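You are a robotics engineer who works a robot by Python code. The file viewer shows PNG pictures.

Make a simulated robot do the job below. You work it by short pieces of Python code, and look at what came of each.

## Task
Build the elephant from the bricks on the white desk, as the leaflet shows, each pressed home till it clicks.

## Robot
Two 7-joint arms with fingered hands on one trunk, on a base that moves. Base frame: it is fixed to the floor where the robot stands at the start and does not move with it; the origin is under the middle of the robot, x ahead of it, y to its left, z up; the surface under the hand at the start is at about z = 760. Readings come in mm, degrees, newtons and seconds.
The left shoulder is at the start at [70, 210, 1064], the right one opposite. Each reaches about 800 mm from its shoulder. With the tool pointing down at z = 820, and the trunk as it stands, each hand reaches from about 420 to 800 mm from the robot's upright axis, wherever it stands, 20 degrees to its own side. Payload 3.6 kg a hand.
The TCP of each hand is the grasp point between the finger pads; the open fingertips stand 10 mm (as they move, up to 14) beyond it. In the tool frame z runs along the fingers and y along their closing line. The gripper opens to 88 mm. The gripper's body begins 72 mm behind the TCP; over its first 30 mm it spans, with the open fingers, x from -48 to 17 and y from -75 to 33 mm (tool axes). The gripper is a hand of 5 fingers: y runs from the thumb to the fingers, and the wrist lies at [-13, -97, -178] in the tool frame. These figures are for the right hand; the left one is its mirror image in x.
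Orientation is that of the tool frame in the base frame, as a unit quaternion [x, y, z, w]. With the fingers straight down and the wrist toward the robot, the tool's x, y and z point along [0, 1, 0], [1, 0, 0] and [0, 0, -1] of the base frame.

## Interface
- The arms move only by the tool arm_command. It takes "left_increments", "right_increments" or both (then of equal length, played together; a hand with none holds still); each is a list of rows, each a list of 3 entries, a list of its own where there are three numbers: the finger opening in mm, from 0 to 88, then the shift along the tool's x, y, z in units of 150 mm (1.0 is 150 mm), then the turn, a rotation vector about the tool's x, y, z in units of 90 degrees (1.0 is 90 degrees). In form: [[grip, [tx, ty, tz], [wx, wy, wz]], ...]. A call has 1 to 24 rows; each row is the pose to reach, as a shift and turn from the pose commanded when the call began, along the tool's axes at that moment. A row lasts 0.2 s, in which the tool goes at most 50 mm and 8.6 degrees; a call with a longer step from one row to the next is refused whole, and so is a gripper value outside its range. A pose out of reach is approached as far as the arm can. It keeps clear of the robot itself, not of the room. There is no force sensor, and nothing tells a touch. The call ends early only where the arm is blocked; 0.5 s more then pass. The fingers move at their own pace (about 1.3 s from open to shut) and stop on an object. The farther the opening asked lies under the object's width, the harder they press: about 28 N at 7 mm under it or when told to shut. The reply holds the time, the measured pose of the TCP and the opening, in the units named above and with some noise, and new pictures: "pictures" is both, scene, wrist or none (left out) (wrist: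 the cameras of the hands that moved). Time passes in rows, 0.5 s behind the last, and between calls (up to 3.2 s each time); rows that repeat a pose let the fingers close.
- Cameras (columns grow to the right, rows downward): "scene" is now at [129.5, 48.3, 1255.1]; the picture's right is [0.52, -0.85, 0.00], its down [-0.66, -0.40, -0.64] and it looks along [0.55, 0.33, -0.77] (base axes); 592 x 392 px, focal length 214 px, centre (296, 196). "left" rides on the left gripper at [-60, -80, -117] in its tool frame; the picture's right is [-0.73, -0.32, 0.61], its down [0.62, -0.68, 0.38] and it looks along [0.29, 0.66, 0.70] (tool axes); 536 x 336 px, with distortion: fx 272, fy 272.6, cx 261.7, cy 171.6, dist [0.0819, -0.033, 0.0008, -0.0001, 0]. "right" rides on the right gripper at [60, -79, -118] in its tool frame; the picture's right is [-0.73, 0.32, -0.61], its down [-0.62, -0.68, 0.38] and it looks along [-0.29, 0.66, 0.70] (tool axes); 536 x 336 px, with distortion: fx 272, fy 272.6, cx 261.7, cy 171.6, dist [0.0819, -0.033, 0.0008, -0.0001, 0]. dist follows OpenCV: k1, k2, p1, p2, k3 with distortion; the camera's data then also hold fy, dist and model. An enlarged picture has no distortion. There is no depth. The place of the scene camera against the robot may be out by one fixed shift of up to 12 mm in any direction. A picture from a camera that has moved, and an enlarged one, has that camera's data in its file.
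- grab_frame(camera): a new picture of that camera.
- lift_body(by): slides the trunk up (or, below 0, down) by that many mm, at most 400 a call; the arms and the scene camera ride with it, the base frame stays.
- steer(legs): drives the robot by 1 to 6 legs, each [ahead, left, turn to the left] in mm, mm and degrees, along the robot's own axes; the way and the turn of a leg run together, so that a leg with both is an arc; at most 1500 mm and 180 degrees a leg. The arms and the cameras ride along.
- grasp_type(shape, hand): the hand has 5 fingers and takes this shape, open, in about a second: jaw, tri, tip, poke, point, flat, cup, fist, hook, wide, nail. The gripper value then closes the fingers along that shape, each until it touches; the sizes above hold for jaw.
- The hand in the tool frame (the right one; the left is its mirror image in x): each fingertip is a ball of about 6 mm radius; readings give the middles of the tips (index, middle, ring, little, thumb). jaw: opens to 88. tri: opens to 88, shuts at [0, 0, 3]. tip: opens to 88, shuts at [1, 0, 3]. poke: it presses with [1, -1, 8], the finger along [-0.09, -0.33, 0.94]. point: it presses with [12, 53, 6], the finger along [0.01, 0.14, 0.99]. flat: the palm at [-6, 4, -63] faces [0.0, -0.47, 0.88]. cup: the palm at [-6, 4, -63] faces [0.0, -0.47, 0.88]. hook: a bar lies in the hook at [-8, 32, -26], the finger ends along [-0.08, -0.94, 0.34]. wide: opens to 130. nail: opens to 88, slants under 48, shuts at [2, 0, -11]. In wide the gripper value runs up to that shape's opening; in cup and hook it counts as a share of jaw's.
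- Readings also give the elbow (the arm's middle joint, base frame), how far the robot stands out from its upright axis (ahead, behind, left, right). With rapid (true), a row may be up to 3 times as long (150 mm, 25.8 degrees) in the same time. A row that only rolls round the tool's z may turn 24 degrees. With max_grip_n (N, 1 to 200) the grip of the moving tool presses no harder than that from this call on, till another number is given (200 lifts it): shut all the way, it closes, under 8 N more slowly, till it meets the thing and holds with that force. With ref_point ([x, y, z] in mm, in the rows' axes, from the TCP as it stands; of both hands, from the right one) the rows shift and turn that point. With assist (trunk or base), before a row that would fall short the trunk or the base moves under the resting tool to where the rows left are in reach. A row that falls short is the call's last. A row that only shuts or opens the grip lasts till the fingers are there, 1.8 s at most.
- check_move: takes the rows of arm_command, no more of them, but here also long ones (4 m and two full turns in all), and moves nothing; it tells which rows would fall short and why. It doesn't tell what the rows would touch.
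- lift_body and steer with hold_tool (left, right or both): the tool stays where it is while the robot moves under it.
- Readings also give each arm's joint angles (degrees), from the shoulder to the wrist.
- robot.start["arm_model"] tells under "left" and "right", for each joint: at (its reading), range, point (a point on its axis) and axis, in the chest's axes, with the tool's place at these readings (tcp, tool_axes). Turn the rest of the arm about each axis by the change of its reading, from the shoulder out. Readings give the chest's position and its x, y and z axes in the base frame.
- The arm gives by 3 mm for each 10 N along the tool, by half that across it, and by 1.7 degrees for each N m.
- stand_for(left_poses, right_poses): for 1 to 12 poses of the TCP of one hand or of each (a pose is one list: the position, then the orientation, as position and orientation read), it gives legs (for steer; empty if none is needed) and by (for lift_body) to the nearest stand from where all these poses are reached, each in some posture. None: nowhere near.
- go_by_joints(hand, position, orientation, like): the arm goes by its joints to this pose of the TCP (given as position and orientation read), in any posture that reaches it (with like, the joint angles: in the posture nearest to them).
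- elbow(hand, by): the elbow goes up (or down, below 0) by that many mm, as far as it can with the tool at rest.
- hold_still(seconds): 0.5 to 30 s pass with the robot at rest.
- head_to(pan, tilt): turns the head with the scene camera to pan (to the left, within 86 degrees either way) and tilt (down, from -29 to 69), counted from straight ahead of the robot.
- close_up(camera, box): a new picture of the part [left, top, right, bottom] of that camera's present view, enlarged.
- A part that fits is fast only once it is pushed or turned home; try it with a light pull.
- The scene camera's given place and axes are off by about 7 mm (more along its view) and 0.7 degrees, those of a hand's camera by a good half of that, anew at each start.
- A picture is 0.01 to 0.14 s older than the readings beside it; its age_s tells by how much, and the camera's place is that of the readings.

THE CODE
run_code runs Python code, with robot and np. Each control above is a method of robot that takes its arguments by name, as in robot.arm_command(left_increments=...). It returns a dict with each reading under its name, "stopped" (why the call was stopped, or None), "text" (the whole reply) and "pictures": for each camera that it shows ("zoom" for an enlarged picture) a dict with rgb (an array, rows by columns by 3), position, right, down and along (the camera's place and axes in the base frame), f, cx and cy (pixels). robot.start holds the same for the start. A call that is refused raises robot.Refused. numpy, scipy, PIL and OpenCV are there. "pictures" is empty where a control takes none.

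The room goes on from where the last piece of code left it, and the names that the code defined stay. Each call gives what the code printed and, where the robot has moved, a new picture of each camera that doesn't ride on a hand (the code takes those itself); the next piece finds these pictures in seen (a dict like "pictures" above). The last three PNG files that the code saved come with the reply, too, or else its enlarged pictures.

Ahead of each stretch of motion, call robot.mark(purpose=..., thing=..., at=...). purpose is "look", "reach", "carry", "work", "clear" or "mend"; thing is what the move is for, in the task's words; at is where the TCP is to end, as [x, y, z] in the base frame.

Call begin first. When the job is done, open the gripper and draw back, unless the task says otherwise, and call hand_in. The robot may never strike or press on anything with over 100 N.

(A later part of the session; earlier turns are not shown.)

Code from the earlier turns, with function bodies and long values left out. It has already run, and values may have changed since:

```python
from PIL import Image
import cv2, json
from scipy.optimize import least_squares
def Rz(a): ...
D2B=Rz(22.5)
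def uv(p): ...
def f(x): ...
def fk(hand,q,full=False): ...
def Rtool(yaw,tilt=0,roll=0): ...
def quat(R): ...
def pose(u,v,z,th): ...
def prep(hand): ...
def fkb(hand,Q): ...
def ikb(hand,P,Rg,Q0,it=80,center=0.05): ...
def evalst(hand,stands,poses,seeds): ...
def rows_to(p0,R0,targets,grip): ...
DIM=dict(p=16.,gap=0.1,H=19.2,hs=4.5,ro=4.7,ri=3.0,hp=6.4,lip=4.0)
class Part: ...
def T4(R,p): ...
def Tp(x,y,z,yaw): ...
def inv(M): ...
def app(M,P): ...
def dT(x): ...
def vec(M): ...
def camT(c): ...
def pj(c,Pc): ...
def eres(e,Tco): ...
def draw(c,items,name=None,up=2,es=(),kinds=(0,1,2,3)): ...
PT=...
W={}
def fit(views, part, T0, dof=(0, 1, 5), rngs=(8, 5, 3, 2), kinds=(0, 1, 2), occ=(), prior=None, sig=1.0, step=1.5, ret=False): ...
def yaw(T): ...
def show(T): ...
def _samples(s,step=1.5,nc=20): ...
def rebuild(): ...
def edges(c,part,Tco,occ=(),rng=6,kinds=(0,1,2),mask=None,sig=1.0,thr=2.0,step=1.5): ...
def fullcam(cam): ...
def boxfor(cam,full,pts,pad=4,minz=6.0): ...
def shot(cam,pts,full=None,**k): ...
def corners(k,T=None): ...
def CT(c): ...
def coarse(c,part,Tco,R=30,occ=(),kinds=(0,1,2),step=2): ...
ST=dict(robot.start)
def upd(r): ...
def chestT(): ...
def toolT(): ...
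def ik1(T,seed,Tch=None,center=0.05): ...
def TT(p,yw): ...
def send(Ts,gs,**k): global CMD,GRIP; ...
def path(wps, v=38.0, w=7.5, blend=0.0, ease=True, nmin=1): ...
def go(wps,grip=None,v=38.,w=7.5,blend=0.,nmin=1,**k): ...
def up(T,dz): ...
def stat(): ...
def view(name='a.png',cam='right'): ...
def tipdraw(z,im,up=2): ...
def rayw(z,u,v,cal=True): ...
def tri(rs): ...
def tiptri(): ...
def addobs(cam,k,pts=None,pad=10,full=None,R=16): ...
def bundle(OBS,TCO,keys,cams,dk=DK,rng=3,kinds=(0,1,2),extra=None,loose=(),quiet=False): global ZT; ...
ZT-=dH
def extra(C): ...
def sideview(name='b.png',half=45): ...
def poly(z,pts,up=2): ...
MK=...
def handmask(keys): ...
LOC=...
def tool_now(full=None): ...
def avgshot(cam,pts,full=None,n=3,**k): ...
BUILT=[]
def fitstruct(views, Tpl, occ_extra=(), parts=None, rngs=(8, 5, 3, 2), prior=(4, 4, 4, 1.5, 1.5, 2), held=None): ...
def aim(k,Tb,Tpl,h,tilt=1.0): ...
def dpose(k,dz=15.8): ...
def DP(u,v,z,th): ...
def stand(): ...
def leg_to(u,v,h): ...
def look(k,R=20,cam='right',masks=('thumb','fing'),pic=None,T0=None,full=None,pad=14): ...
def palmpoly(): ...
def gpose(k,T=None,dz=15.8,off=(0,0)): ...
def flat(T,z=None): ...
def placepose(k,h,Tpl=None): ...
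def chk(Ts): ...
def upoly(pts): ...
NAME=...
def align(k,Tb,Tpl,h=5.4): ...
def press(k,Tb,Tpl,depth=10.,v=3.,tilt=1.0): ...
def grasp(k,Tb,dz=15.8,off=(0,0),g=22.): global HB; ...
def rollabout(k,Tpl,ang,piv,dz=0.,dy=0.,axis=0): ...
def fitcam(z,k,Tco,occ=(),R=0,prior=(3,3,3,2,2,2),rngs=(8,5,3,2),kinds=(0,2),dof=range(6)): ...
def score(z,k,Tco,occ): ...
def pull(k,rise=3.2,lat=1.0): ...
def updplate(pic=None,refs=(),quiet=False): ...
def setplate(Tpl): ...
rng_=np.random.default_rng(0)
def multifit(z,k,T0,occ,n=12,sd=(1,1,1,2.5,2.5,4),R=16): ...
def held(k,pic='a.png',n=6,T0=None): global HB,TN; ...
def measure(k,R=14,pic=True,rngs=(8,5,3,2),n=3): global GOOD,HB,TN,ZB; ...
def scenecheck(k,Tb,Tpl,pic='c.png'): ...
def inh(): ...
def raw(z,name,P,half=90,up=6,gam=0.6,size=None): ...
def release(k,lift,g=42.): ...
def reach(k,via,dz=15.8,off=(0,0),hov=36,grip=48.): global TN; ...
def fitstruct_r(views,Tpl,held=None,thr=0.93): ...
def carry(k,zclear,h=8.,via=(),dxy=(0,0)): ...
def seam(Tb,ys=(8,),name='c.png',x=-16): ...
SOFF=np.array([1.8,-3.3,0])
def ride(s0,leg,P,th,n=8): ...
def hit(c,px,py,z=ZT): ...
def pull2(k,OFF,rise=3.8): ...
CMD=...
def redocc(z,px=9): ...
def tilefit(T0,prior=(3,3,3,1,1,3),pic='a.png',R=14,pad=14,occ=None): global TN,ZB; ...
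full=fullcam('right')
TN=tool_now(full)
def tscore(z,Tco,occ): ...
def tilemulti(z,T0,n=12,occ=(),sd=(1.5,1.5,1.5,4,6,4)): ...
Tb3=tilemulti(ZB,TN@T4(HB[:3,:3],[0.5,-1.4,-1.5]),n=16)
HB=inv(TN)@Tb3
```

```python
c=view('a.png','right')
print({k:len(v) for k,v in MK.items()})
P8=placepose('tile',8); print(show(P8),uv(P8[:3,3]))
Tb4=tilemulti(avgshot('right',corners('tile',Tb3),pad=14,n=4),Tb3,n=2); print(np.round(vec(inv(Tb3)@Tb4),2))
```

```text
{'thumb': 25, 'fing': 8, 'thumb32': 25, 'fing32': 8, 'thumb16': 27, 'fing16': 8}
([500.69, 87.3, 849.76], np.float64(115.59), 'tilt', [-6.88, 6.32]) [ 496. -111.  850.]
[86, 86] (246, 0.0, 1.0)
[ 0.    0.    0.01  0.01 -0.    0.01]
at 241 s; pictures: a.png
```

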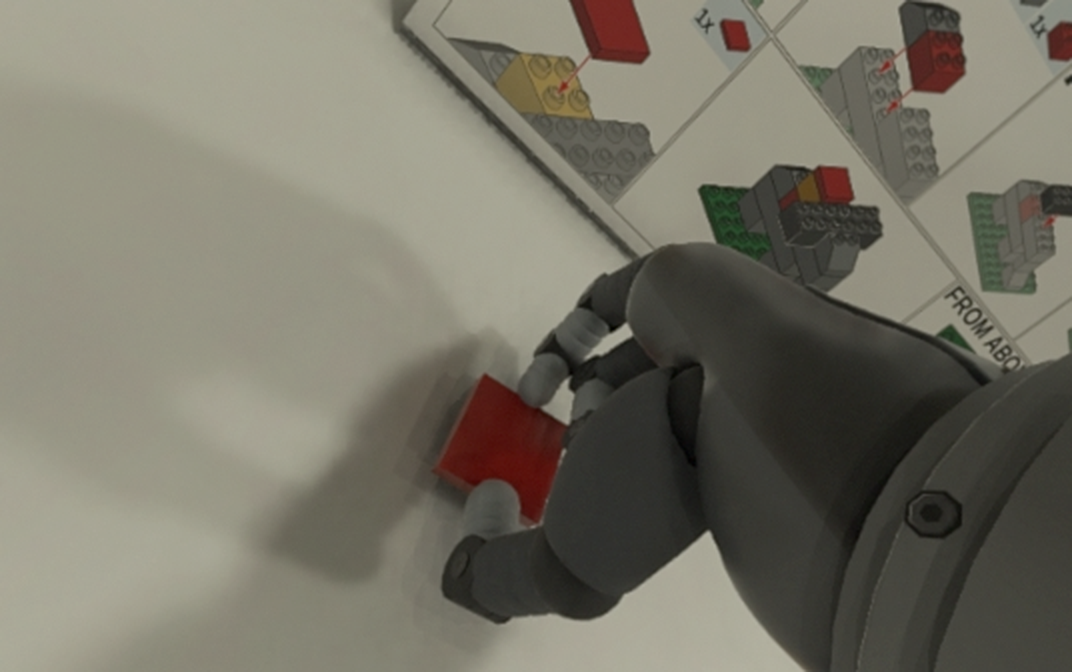

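```python
def norm(c,pts):
    K=np.array([[c['f'],0,c['cx']],[0,c.get('fy',c['f']),c['cy']],[0,0,1]]); d=np.array(c.get('dist',[0]*5),float)
    return cv2.undistortPoints((np.array(pts,float)/2).reshape(-1,1,2),K,d)[:,0]
MK['thumbN']=norm(c,[(488,474),(512,480),(524,500),(526,524),(540,522),(546,490),(562,445),(590,410),(630,378),(668,366),(700,360),(1072,340),(1072,672),(780,672),(720,580),(700,535),(625,600),(590,624),(550,618),(500,630),(465,614),(438,590),(440,555),(460,530),(462,495),(472,480)])
MK['fingN']=norm(c,[(514,385),(522,365),(535,335),(575,295),(600,272),(660,240),(720,238),(810,280),(1072,360),(700,400),(570,450),(562,415),(566,385),(548,410),(528,408)])
MK['thumb'],MK['fing']=MK['thumbN'],MK['fingN']
HB0=HB.copy()
def tileat(u,v,z,th): return Tp(*(D2B@np.array([u,v,z])),th+22.5)@inv(HB)
M=tileat(552,50,ZT+22,0)
robot.mark(purpose='carry',thing=NAME['tile'],at=placepose('tile',0)[:3,3].tolist())
V2=tileat(512,-40,ZT+98,3); B=placepose('tile',17); P8=placepose('tile',9)
if chk([M,V2,B,P8]):
    go([M],grip=0.,v=34); stat()
    full=fullcam('right'); TN=tool_now(full)
    z=avgshot('right',corners('tile',TN@HB),full,pad=14,n=4)
    Tb=tilemulti(z,TN@HB,n=6); HB=inv(TN)@Tb; print(show(Tb),np.round(HB[:3,3],2),inh(),'moved',np.round(vec(inv(HB0)@HB),2))
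    draw(z,[(PT['tile'],inv(CT(z))@Tb)],'a.png')
```

```text
t 242.6 pos [490.9, 259.4, 781.1] err [ 1.77 -0.51 -0.26 -0.25 -0.33 -0.17] gap 25.8 tips [[1.8, 18.1, -9.9], [-6.8, -3.1, -47.1], [0.6, -21.1, -11.3]] q [58.8, 73.7, -103.5, 117.5, 15.6, -50.1, 106.6] elbow [430.3, -44.4, 1132.4]
[64, 64, 64, 64, 54, 49] (225, 0.0, 0.97)
([491.94, 257.71, 781.05], np.float64(22.47), 'tilt', [-4.87, 13.33]) [-2.03 -0.59  1.12] [ -2.57 -22.83  -1.72] moved [  0.49  -1.74  -2.54 -14.03   0.97   0.06]
at 243 s; pictures: scene, a.png
```

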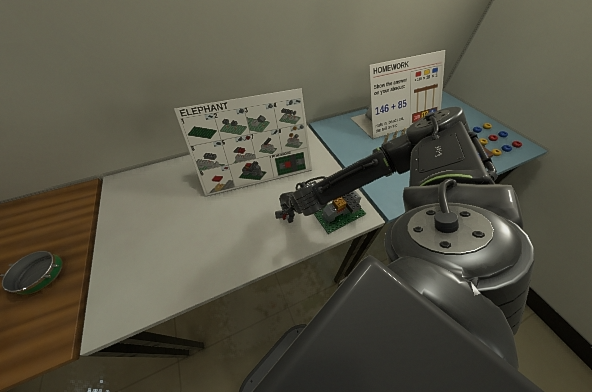

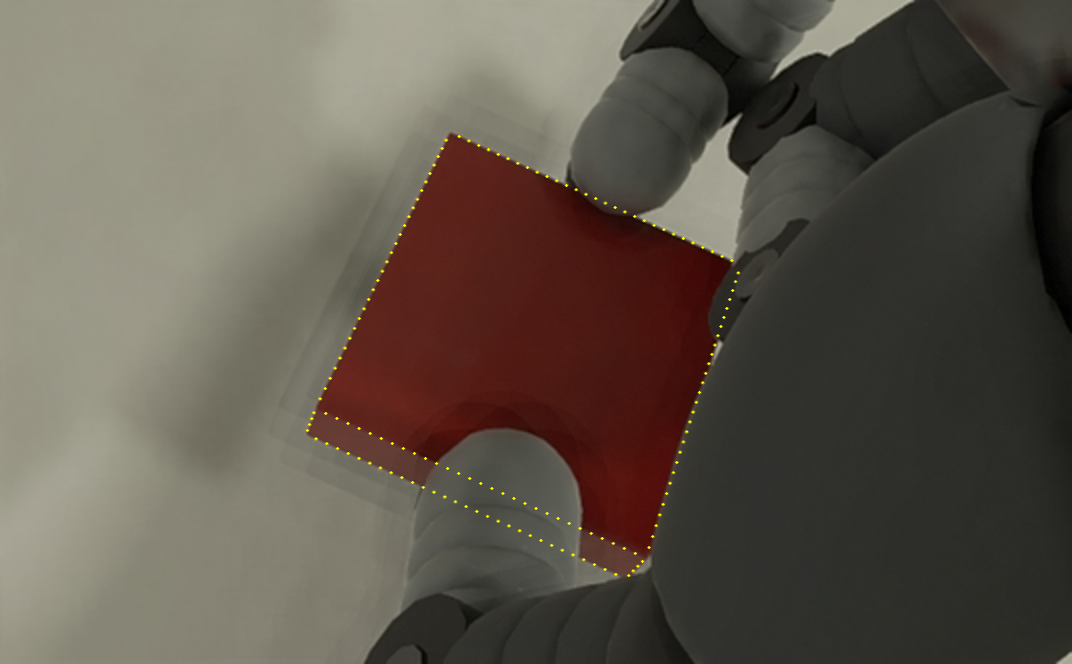

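```python
full=fullcam('right'); TN=tool_now(full)
z=avgshot('right',corners('tile',TN@HB),full,pad=14,n=3)
Tb_=tilemulti(z,TN@HB,n=4); H_=inv(TN)@Tb_; print('moved since',np.round(vec(inv(HB)@H_),2))
print('tips in tile frame',np.round(app(inv(H_),np.array(ST['right_fingertips'])[[0,4]]),1))
D=inv(CMD)@TN; print(np.round(vec(D),2))
G=TT([TN[0,3],TN[1,3],ZT+1.0],yaw(TN)-90); Gc=G@inv(D)
robot.mark(purpose='mend',thing=NAME['tile'],at=G[:3,3].tolist())
Ts=path([up(Gc,7),Gc],v=7,w=5)
send(Ts+[Gc,Gc],[0.]*len(Ts)+[0.,41.]); stat()
full=fullcam('right'); TN=tool_now(full); print('TN',np.round(vec(inv(CMD)@TN),2),show(TN))
T0=flat(TN@T4(np.round(HB[:3,:3]),[0,-0.6,0]),ZT)
z=avgshot('right',corners('tile',T0),full,pad=16,n=4)
Tb=tilemulti(z,T0,n=12,sd=(2,2,0.5,1,1,4)); HB=inv(TN)@Tb; print(show(Tb),np.round(HB[:3,3],2),inh())
draw(z,[(PT['tile'],inv(CT(z))@Tb)],'a.png'); raw(z,'b.png',Tb[:3,3],half=150,up=3);
```

```text
[63, 63, 63, 49] (224, 0.0, 0.97)
moved since [-0.03 -0.01  0.02  0.01 -0.02 -0.  ]
tips in tile frame [[ 19.3  -1.1  10.7]
 [-19.9  -2.   13.5]]
[ 1.87  0.44 -1.64 -0.35 -0.29 -0.08]
t 245.1 pos [490.3, 259.5, 761.3] err [ 2.27 -1.13 -2.23 -0.19 -0.26 -0.  ] gap 40.5 tips [[1.0, 26.0, -10.4], [-6.6, -3.5, -39.9], [0.1, -26.7, -10.2]] q [58.3, 67.3, -106.4, 115.2, 11.2, -60.7, 107.9] elbow [440.3, -17.4, 1114.8]
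TN [ 1.32  0.86 -2.23 -0.37 -0.35  0.03] ([492.5, 259.29, 761.29], np.float64(110.08), 'tilt', [0.04, -0.05])
[82, 82, 82, 82, 82, 82, 82, 82, 82, 82, 58, 49] (254, 0.01, 0.98)
([491.68, 258.88, 760.13], np.float64(22.04), 'tilt', [-0.03, 0.38]) [-0.1  -0.9   1.16] [ 0.13 -0.3  -1.96]
at 245 s; pictures: scene, a.png, b.png
```

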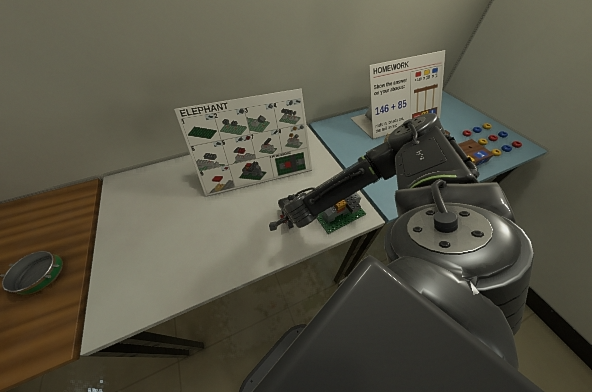

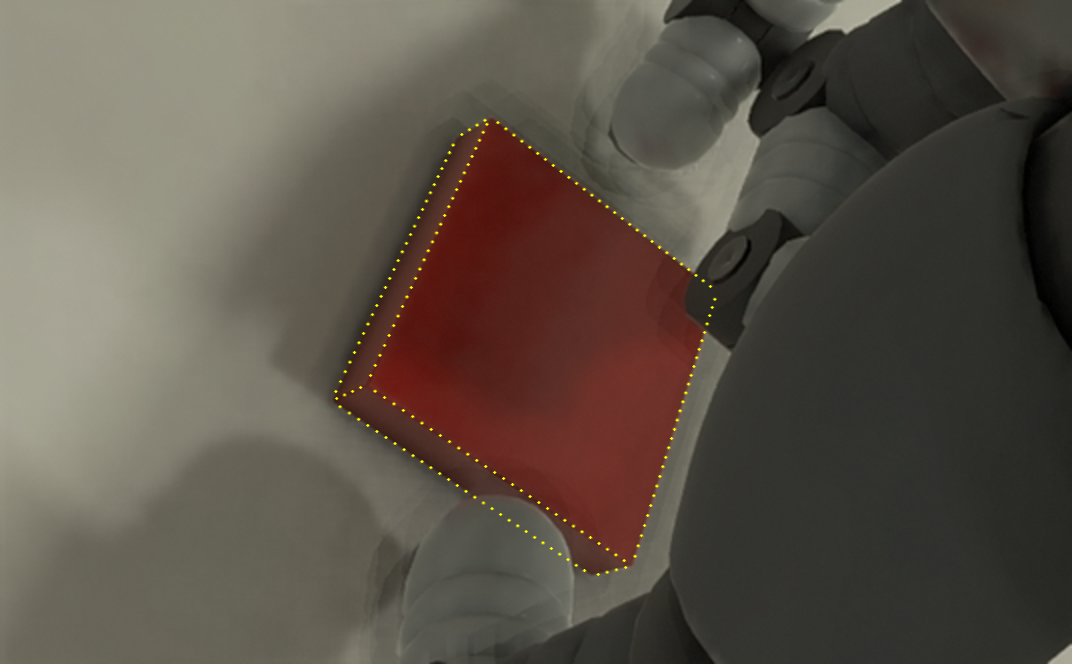

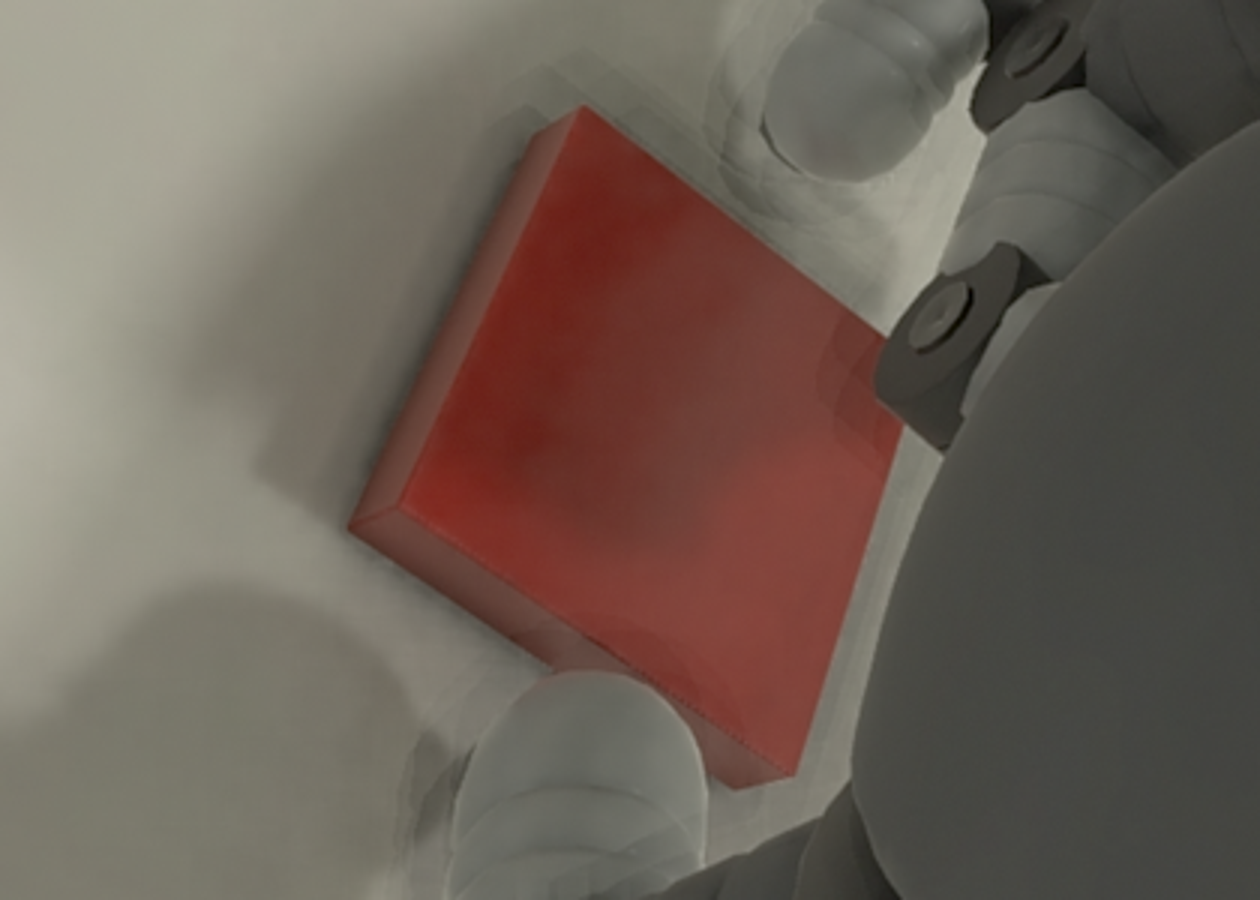

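```python
Gc=CMD@T4(np.eye(3),[-1.1,-0.5,5.2]); D0=vec(inv(CMD)@TN)
robot.mark(purpose='reach',thing=NAME['tile'],at=Gc[:3,3].tolist())
send([CMD@T4(np.eye(3),[-0.9,-0.4,3.5]),Gc,Gc,Gc,Gc,Gc],[41.,41.,41.,0.,0.,0.],max_grip_n=5); stat()
full=fullcam('right'); TN=tool_now(full); print('TN',np.round(vec(inv(CMD)@TN),2),show(TN))
z=avgshot('right',corners('tile',Tb),full,pad=16,n=4)
Tb=tilemulti(z,Tb,n=10,sd=(1.5,1.5,0.5,1,1,3)); HB=inv(TN)@Tb; print(show(Tb),np.round(HB[:3,3],2),inh())
print('tips in tile frame',np.round(app(inv(HB),np.array(ST['right_fingertips'])[[0,4]]),1))
draw(z,[(PT['tile'],inv(CT(z))@Tb)],'a.png'); raw(z,'b.png',Tb[:3,3],half=150,up=3);
```

```text
t 247.5 pos [490.6, 257.9, 757.0] err [ 1.75 -0.87 -3.13 -0.19 -0.26 -0.  ] gap 26.5 tips [[2.1, 18.2, -10.0], [-7.5, -2.7, -47.1], [2.1, -20.9, -11.6]] q [57.7, 66.9, -106.5, 114.5, 10.6, -60.2, 108.4] elbow [440.5, -20.5, 1111.6]
TN [ 1.46 -0.33 -2.91 -0.33 -0.29  0.01] ([491.2, 257.81, 756.78], np.float64(110.1), 'tilt', [-0.02, -0.0])
[63, 63, 63, 63, 63, 52, 49, 49, 49, 31] (242, 0.02, 0.97)
([490.13, 258.27, 759.52], np.float64(22.1), 'tilt', [-0.44, -0.06]) [ 0.79 -0.85 -2.74] [-0.45 -0.1  -2.  ]
tips in tile frame [[ 19.1   0.6   7.1]
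 [-19.9   2.    9. ]]
at 248 s; pictures: scene, a.png, b.png
```

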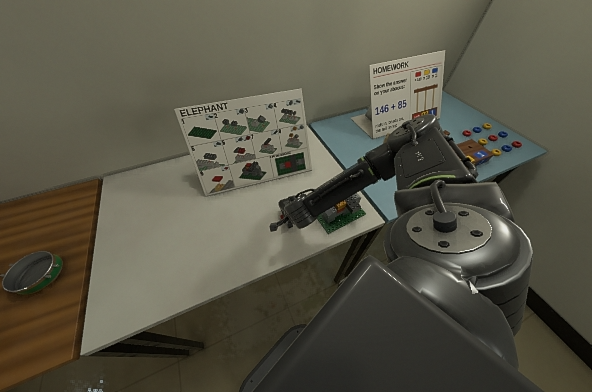

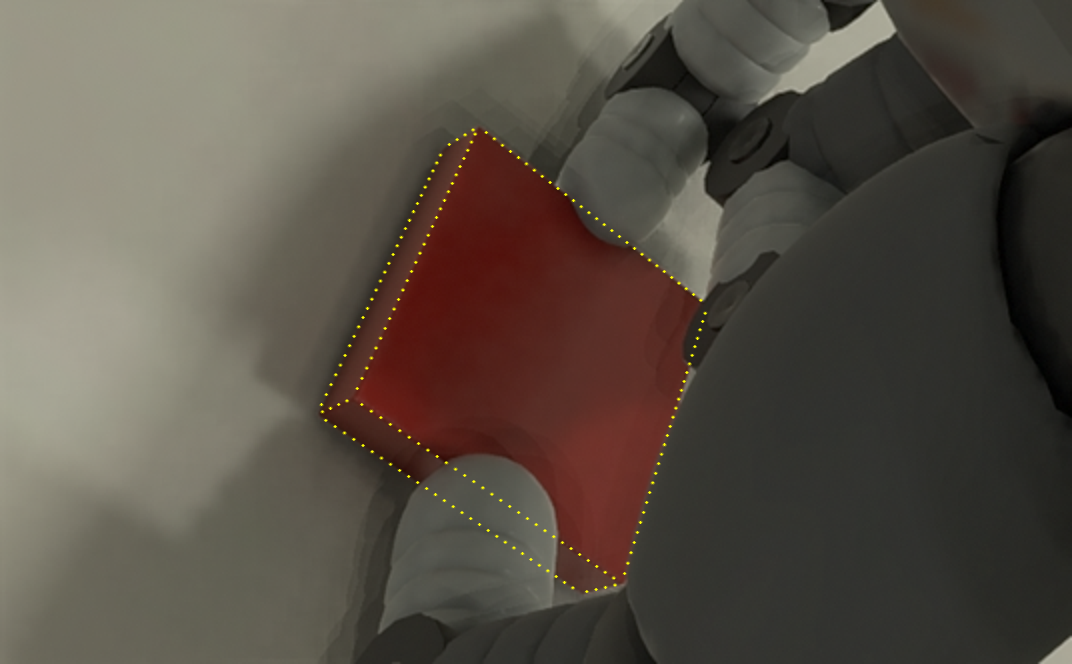

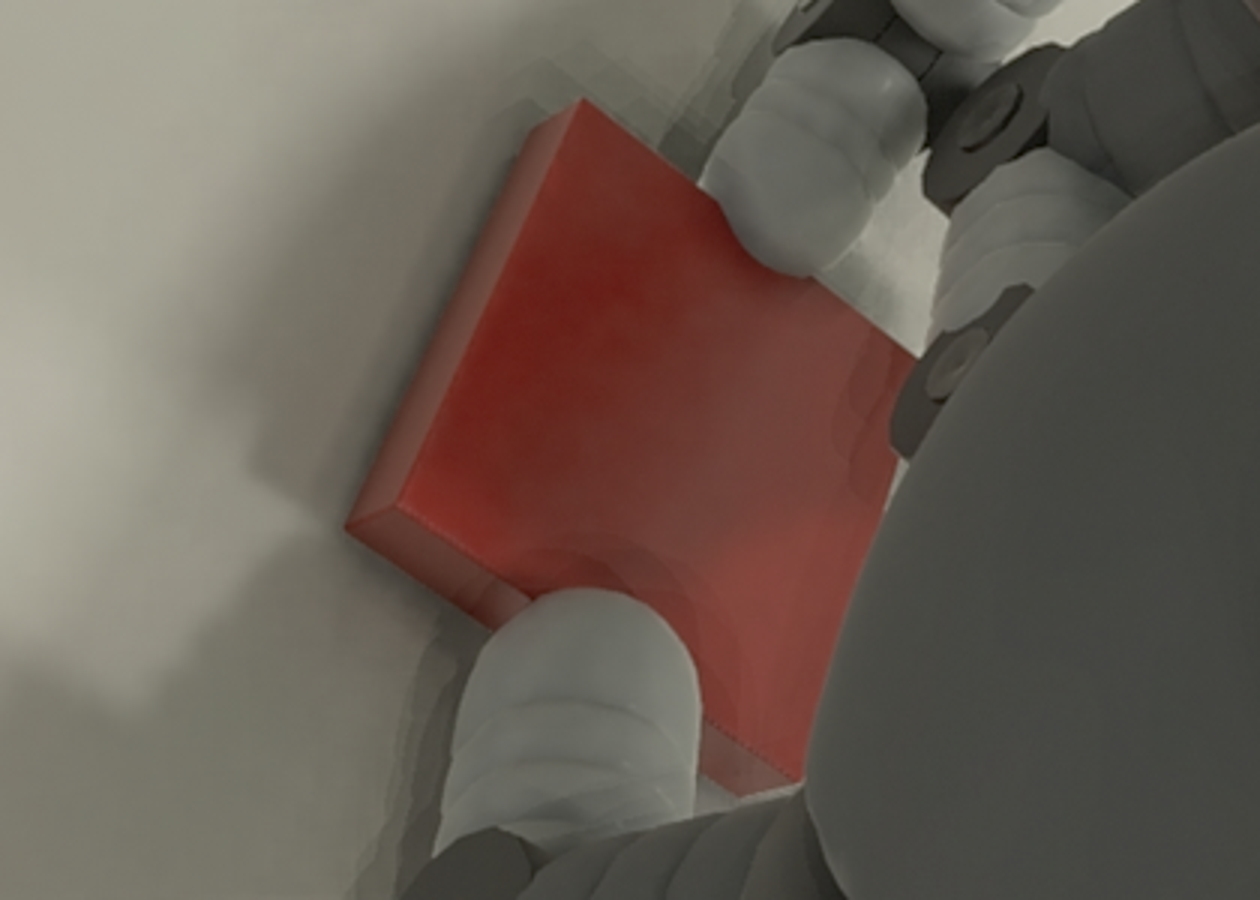

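```python
HB0=HB.copy()
robot.mark(purpose='carry',thing=NAME['tile'],at=placepose('tile',0)[:3,3].tolist())
c_=CMD.copy()
send([c_,c_,up(c_,4),up(c_,11)],[0.]*4,max_grip_n=10); stat()
def tileheld(n=8,pic='a.png',occ=()):
    global HB,TN,ZB
    full=fullcam('right'); TN=tool_now(full)
    z=avgshot('right',corners('tile',TN@HB),full,pad=14,n=4); ZB=z
    H0=HB.copy(); Tb=tilemulti(z,TN@HB,n=n,occ=[handmask(['thumb'])]+list(occ)); HB=inv(TN)@Tb
    print(show(Tb),np.round(HB[:3,3],2),inh(),'moved',np.round(vec(inv(H0)@HB),2))
    if pic: draw(z,[(PT['tile'],inv(CT(z))@Tb)],pic)
    return Tb
Tb=tileheld(); print('TN',np.round(vec(inv(CMD)@TN),2))
print('tips in tile frame',np.round(app(inv(HB),np.array(ST['right_fingertips'])[[0,4]]),1))
raw(ZB,'b.png',Tb[:3,3],half=150,up=3);
```

```text
t 249.1 pos [491.2, 257.5, 766.1] err [ 1.15 -0.43 -1.24 -0.1  -0.33 -0.  ] gap 24.6 tips [[2.7, 17.7, -10.8], [-7.4, -1.8, -49.6], [0.8, -20.8, -10.2]] q [58.5, 68.1, -105.9, 116.3, 11.7, -61.1, 107.2] elbow [439.0, -20.8, 1119.9]
[67, 67, 51, 50, 50, 49, 49, 47] (227, 0.01, 0.98)
([488.79, 257.75, 767.47], np.float64(22.4), 'tilt', [-6.51, 4.36]) [ 0.89 -1.93 -1.7 ] [-4.52 -6.45 -2.04] moved [-1.09  0.14 -1.03 -6.42 -3.96  0.07]
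TN [ 1.32 -0.68 -0.91 -0.34 -0.27 -0.  ]
tips in tile frame [[ 20.3   0.2   7.6]
 [-18.2  -0.5   9.9]]
at 249 s; pictures: scene, a.png, b.png
```

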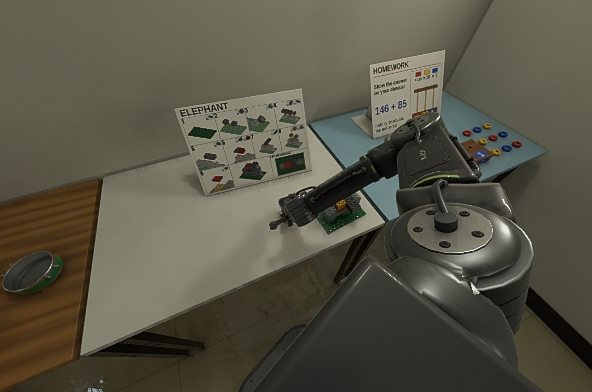

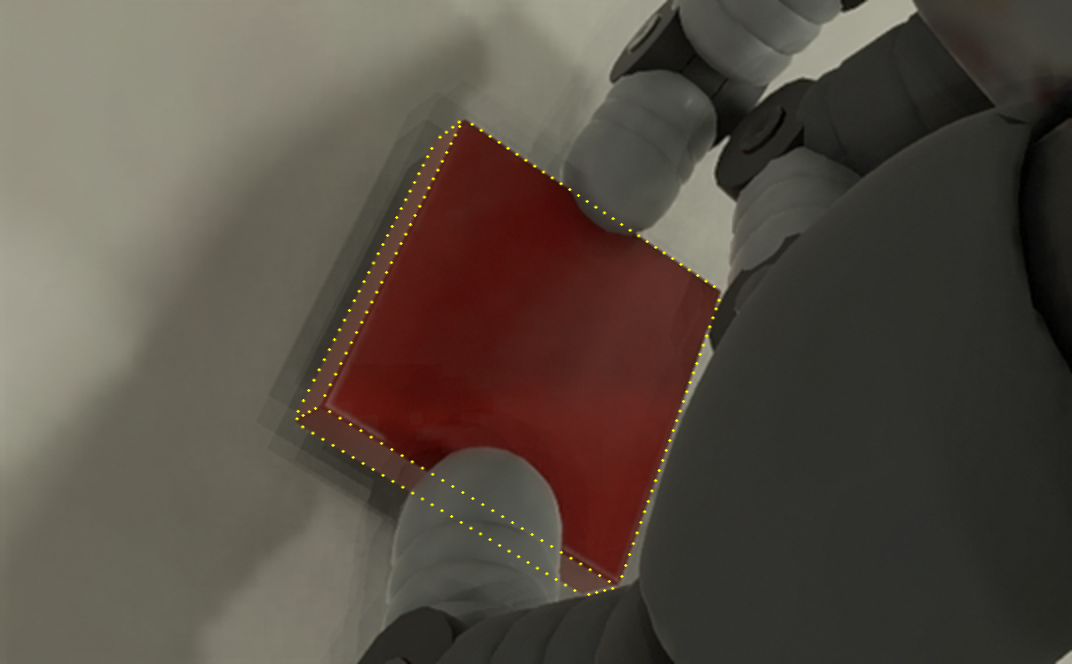

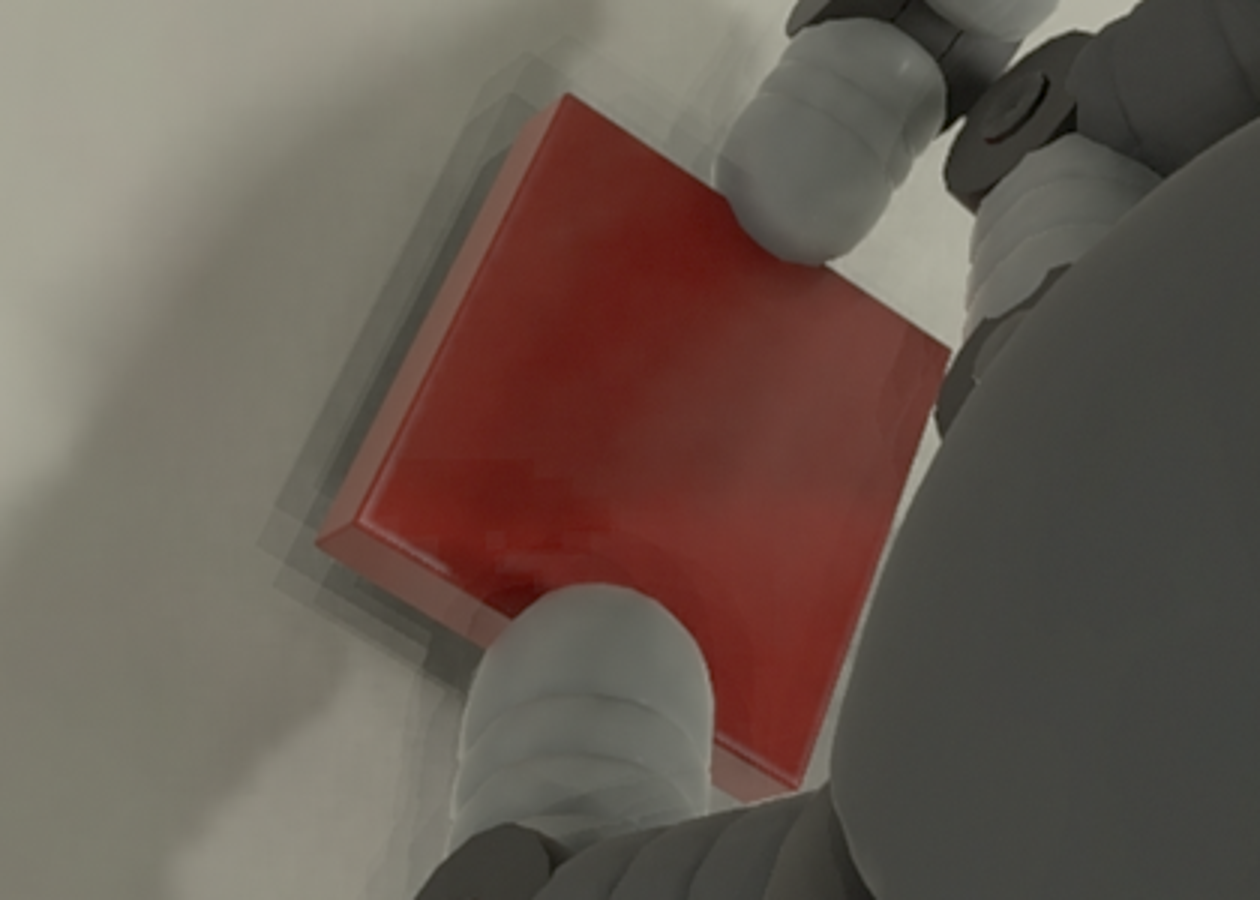

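```python
M=CMD.copy(); M[:3,3]+=D2B@np.array([-7,-22,1.5])
Ts=path([M],v=14)
send(Ts,[0.]*len(Ts),max_grip_n=2.5); print(len(Ts)); stat()
Tb=tileheld(n=12); print('TN',np.round(vec(inv(CMD)@TN),2))
print('tips in tile frame',np.round(app(inv(HB),np.array(ST['right_fingertips'])[[0,4]]),1))
raw(ZB,'b.png',Tb[:3,3],half=150,up=3);
```

```text
3
t 250.3 pos [494.1, 235.3, 768.0] err [ 1.59  0.73 -1.64 -0.19 -0.26 -0.  ] gap 26.3 tips [[0.8, 19.6, -10.3], [-6.8, -2.9, -46.9], [1.9, -21.2, -10.8]] q [57.5, 72.1, -106.2, 117.8, 9.9, -58.8, 107.2] elbow [432.9, -41.7, 1128.0]
[65, 65, 50, 48, 47, 46, 46, 33, 33, 27, 26, 14] (222, 0.0, 1.0)
([491.36, 234.54, 770.21], np.float64(21.44), 'tilt', [-6.19, 6.03]) [ 0.5  -1.61 -2.05] [-3.68 -7.89 -0.99] moved [ 0.33 -0.44  0.28 -1.46  0.92 -0.94]
TN [ 1.32 -0.49 -1.8  -0.34 -0.26 -0.09]
tips in tile frame [[ 21.7  -1.1   6.8]
 [-19.    0.4  10.1]]
at 250 s; pictures: scene, a.png, b.png
```

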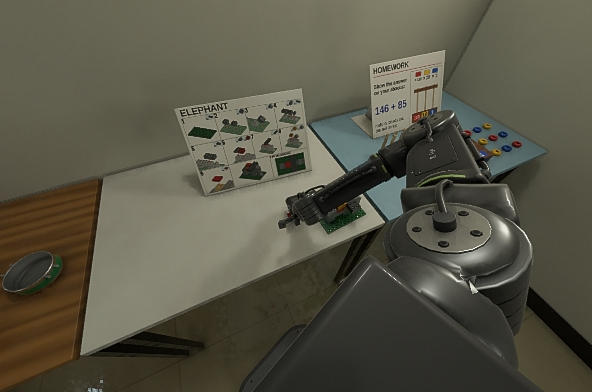

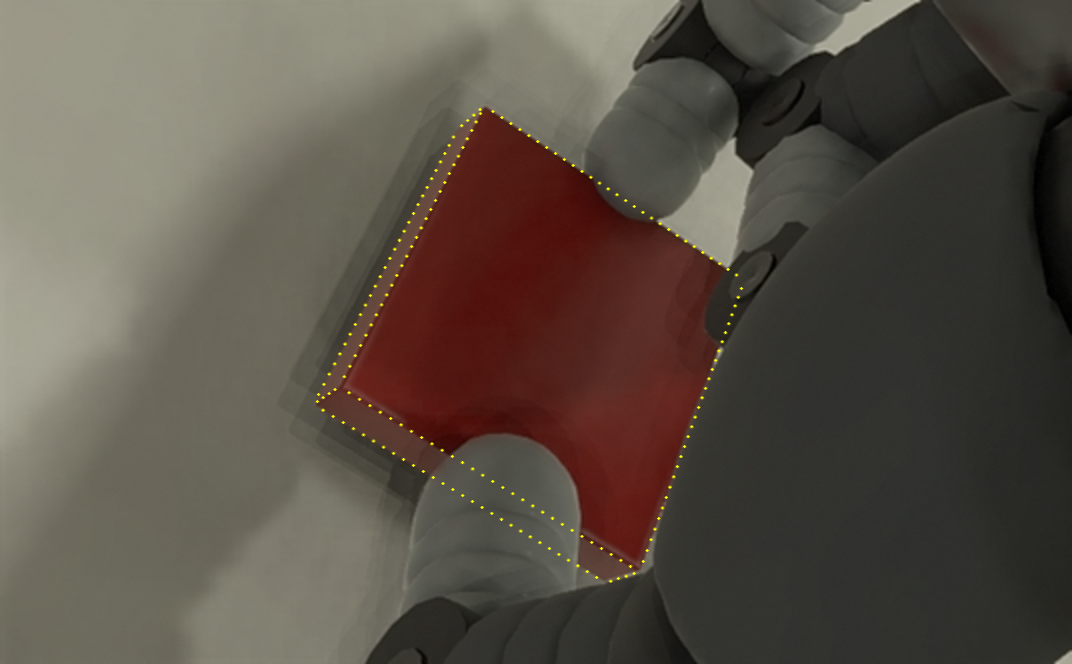

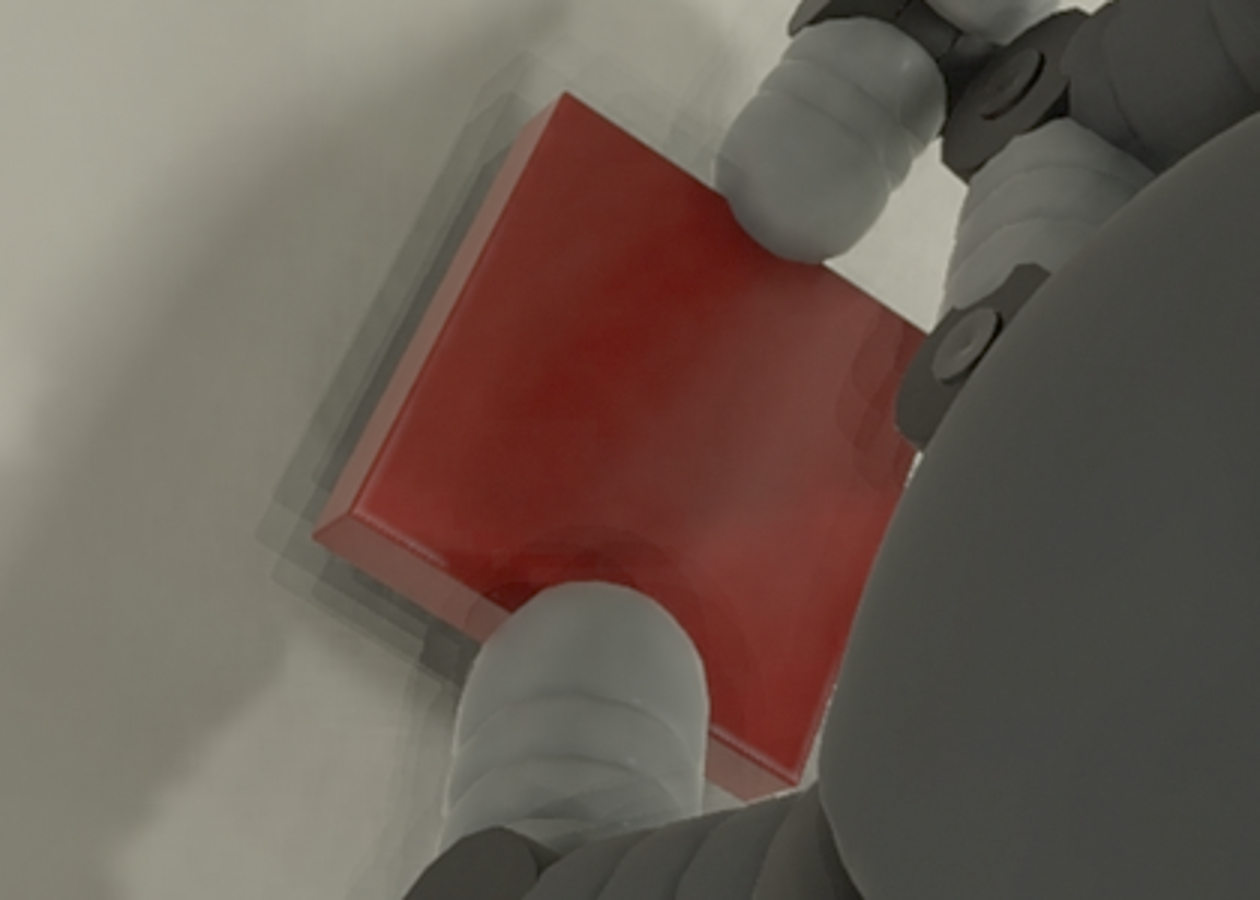

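```python
def tmeasure(n=10):
    global HB,TN,GOOD,ZB
    full=fullcam('right'); TN=tool_now(full); Tc0=None
    z=avgshot('right',corners('tile',TN@HB),full,pad=12,n=4); Tc=CT(z); ZB=z
    mk=[handmask(['thumb','fing'])]
    z2=avgshot('right',corners('plate'),full,n=2); z3=avgshot('right',app(W['plate']@LOC['tile'],np.array([[40,45,0],[-40,45,0],[-40,-30,-10],[30,-20,20]])),full,n=2)
    Tpl,info2=fitstruct_r([(z2,Tc,mk),(z3,Tc,mk)],W['plate'],held=('tile',TN@HB))
    H0=HB.copy(); Tb=tilemulti(z,TN@HB,n=n,occ=[handmask(['thumb'])]); HB=inv(TN)@Tb
    rel=vec(inv(Tpl@LOC['tile'])@Tb)
    cz=app(inv(Tpl@LOC['tile'])@Tb,PT['tile'].V[PT['tile'].V[:,2]==0])[:,2]
    print('plate',info2,show(Tpl)); print('REL',np.round(rel,2),'corner z',np.round(cz,2),'inhand',np.round(HB[:3,3],2),inh(),'moved',np.round(vec(inv(H0)@HB),2),'TN',np.round(vec(inv(CMD)@TN),2))
    draw(z,[(PT['tile'],inv(Tc)@Tb)],'a.png')
    draw(z3,[(PT['plate'],inv(Tc)@Tpl)]+[(PT[j],inv(Tc)@Tpl@LOC[j]) for j in BUILT]+[(PT['tile'],inv(Tc)@Tb)],'b.png')
    return Tb,Tpl,rel
Dg=T4(np.eye(3),[1.9,-0.6,-1.8])
V1=tileat(532,8,ZT+55,0); V2=tileat(505,-52,ZT+101,3); B=placepose('tile',16)@inv(Dg); P8=placepose('tile',8.5)@inv(Dg)
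print(uv(B[:3,3]))
if chk([V1,V2,B,P8]):
    c0=CMD; T1=path([V1,V2,B],v=38,blend=0.4)
    Ts=T1+[up(P8,2),P8]; print([uv(T[:3,3]).tolist() for T in Ts])
    send(Ts,[0.]*len(Ts)); stat()
    Tb,Tpl,rel=tmeasure()
    scenecheck('tile',Tb,Tpl,'c.png')
```

```text
[ 497. -113.  855.]
[[542.0, 20.0, 782.0], [533.0, 5.0, 811.0], [521.0, -19.0, 833.0], [510.0, -46.0, 852.0], [502.0, -78.0, 857.0], [499.0, -102.0, 855.0], [497.0, -113.0, 855.0], [497.0, -113.0, 849.0], [497.0, -113.0, 847.0]]
t 253.1 pos [501.0, 86.9, 848.9] err [ 1.66 -0.73 -1.51 -0.27 -0.18  0.11] gap 26.1 tips [[1.9, 17.3, -10.7], [-6.5, -3.5, -45.0], [0.9, -21.1, -11.5]] q [58.8, 109.1, -104.1, 124.4, 29.6, -22.9, 75.6] elbow [326.3, -165.7, 1228.1]
[49, 49, 49, 49, 44, 41, 41, 32, 20, 18] (213, 0.0, 0.98)
plate (1765, 0.27, 0.93) ([505.72, 71.74, 759.32], np.float64(28.07), 'tilt', [-0.07, 0.01])
REL [-0.44 -0.37  9.39 -1.87 -1.94  1.07] corner z [ 9.38  8.34 10.43  9.4 ] inhand [ 0.42 -2.41 -2.79] [-5.33 -9.61 -2.34] moved [-0.75 -0.17  0.77 -1.7  -1.72  1.29] TN [ 1.66 -1.99 -1.47 -0.3  -0.2   0.12]
scene ([508.81, 69.25, 759.31], np.float64(28.04), 'tilt', [-0.01, 0.01]) (1563, 0.21, 0.93)
at 253 s; pictures: scene, a.png, b.png, c.png
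```

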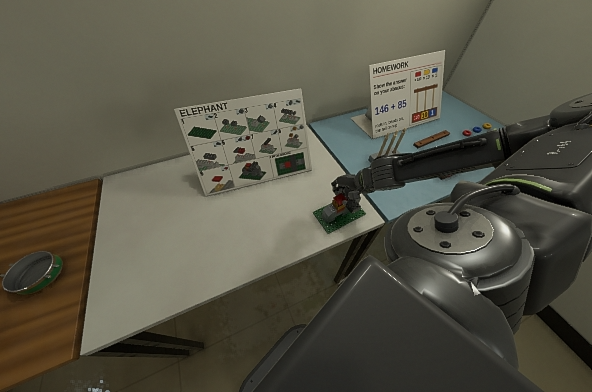

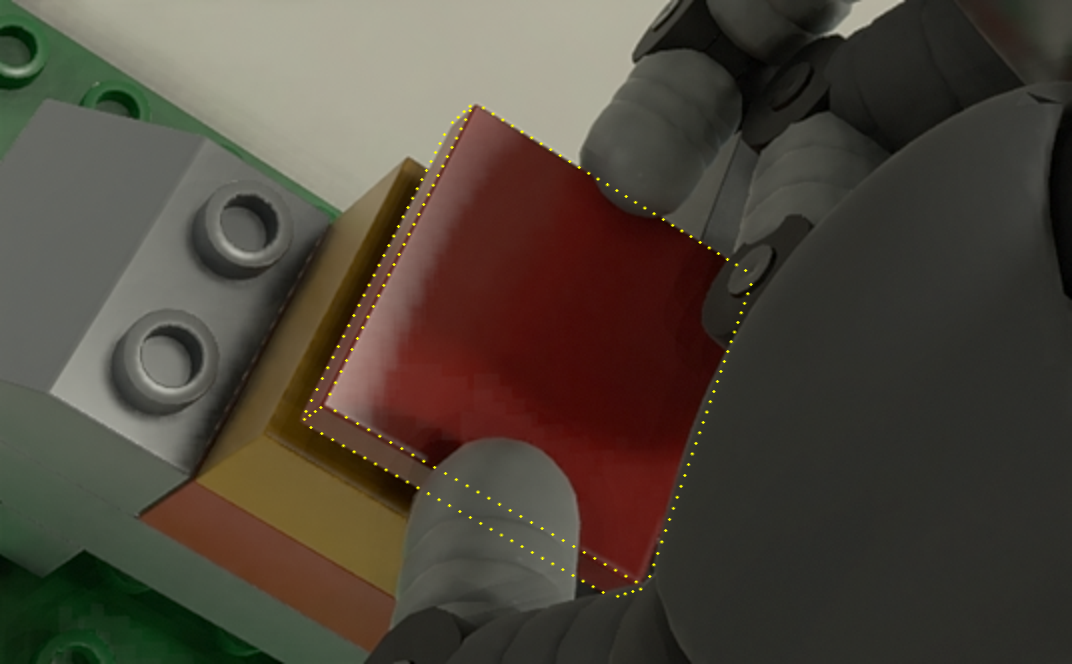

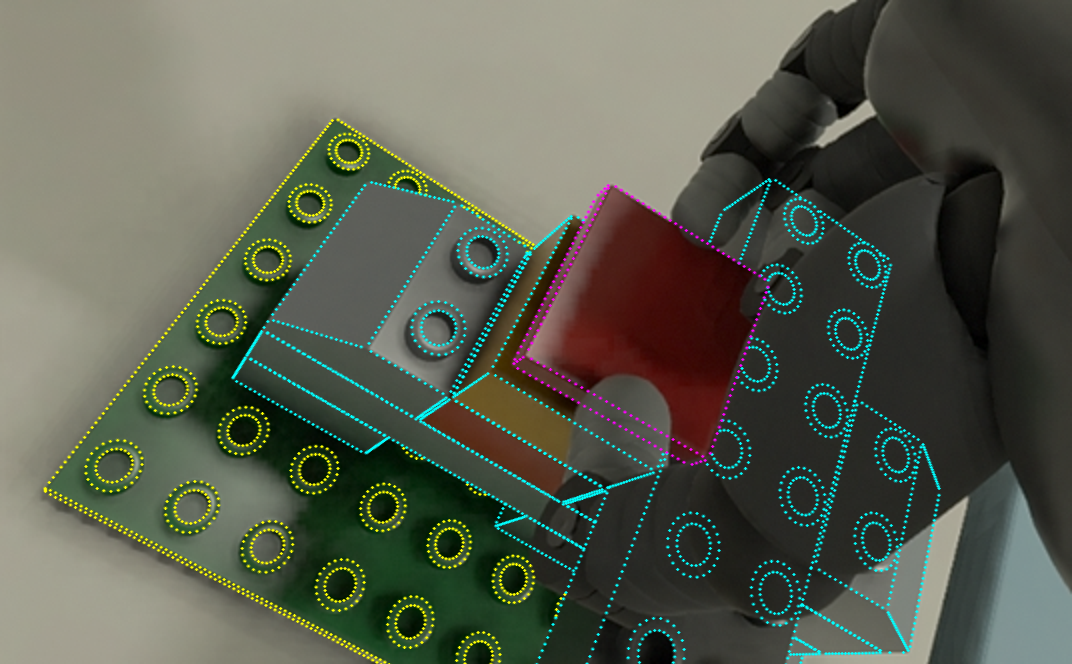

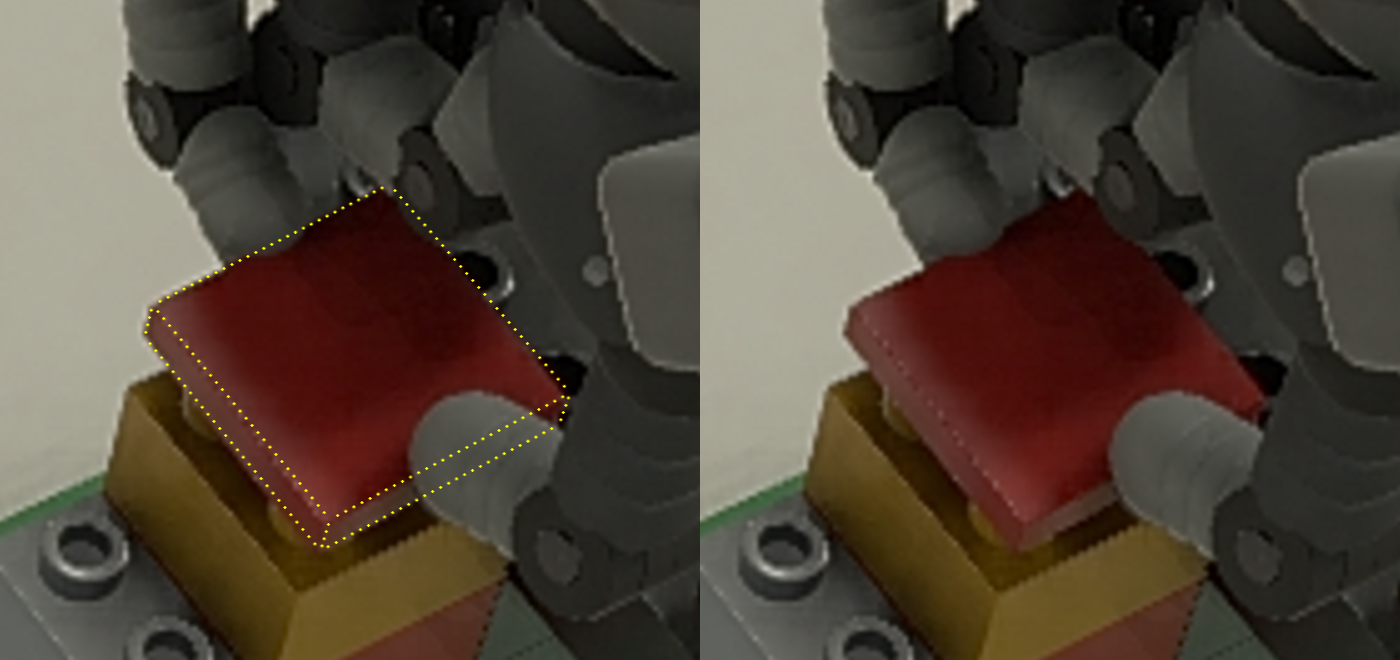

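```python
def scenefit(Trel):
    z=avgshot('scene',corners('plate'),n=5,pad=8); Tc=CT(z)
    Wp=T4(np.eye(3),SOFF)@W['plate']
    Tco,b=coarse(z,PT['plate'],inv(Tc)@Wp,R=14,kinds=(0,2),occ=[(PT[j],inv(Tc)@Wp@LOC[j]) for j in BUILT])
    Ts,inf=fitstruct([(z,Tc,[])],Tc@Tco,rngs=(5,3,2,2),prior=(8,8,8,1,1,2),held=('tile',Wp@LOC['tile']@Trel))
    return z,inv(Tc)@Ts@LOC['tile'],Ts
def joint(Tb,Tpl,pic='c.png',masks=('thumb',)):
    Trel=inv(Tpl@LOC['tile'])@Tb
    zs,As,Ts=scenefit(Trel); zh=ZB; Ah=inv(CT(zh))@Tpl@LOC['tile']
    vs=[(zh,Ah,[redocc(zh,5),handmask(list(masks))],1.0),(zs,As,[redocc(zs,3)],1.5)]
    T=Trel.copy()
    for rg in (5,4,3,2,2):
        es=[(edges(z,PT['tile'],A@T,oc,rg if i==0 else max(2,rg-2),(0,1)),A,w) for i,(z,A,oc,w) in enumerate(vs)]
        f=lambda x: np.concatenate([w*eres(e,A@T@dT(x)) for e,A,w in es]+[vec(inv(Trel)@T@dT(x))/5])
        o=least_squares(f,np.zeros(6),loss='cauchy',f_scale=0.6); T=T@dT(o.x)
    print('joint REL',np.round(vec(T),2),'corner z',np.round(app(T,PT['tile'].V[PT['tile'].V[:,2]==0])[:,2],2),[ (len(e['P']),round(float(np.median(np.abs(eres(e,A@T)/e['w']))),2)) for e,A,w in es])
    Tk=As@T; im=draw(zs,[(PT['tile'],Tk)],up=5,kinds=(0,1)); im0=draw(zs,[],up=5); c=(pj(zs,Tk[None,:3,3])[0]*5).astype(int)
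    sl=(slice(max(0,c[1]-300),c[1]+360),slice(max(0,c[0]-350),c[0]+350)); Image.fromarray(np.hstack([im[sl],im0[sl]])).save(pic)
    draw(zh,[(PT['tile'],Ah@T)],'a.png')
    return Tpl@LOC['tile']@T,vec(T)
Tb,rel=joint(Tb,Tpl); HB=inv(TN)@Tb; print(np.round(HB[:3,3],2),inh(),DIM)
```

```text
joint REL [ 0.15 -0.67  8.38 -3.48 -3.28  0.52] corner z [ 8.45  6.53 10.23  8.32] [(69, 0.21), (97, 0.19)]
[ 0.01 -1.76 -1.88] [ -6.72 -11.2   -1.83] {'p': 16.0, 'gap': 0.302, 'H': 18.913, 'hs': 4.218, 'ro': 4.7, 'ri': 2.96, 'hp': 6.128, 'lip': 6.906, 'ht': 6.087, 'sy': -0.144}
at 253 s; pictures: c.png, a.png
```

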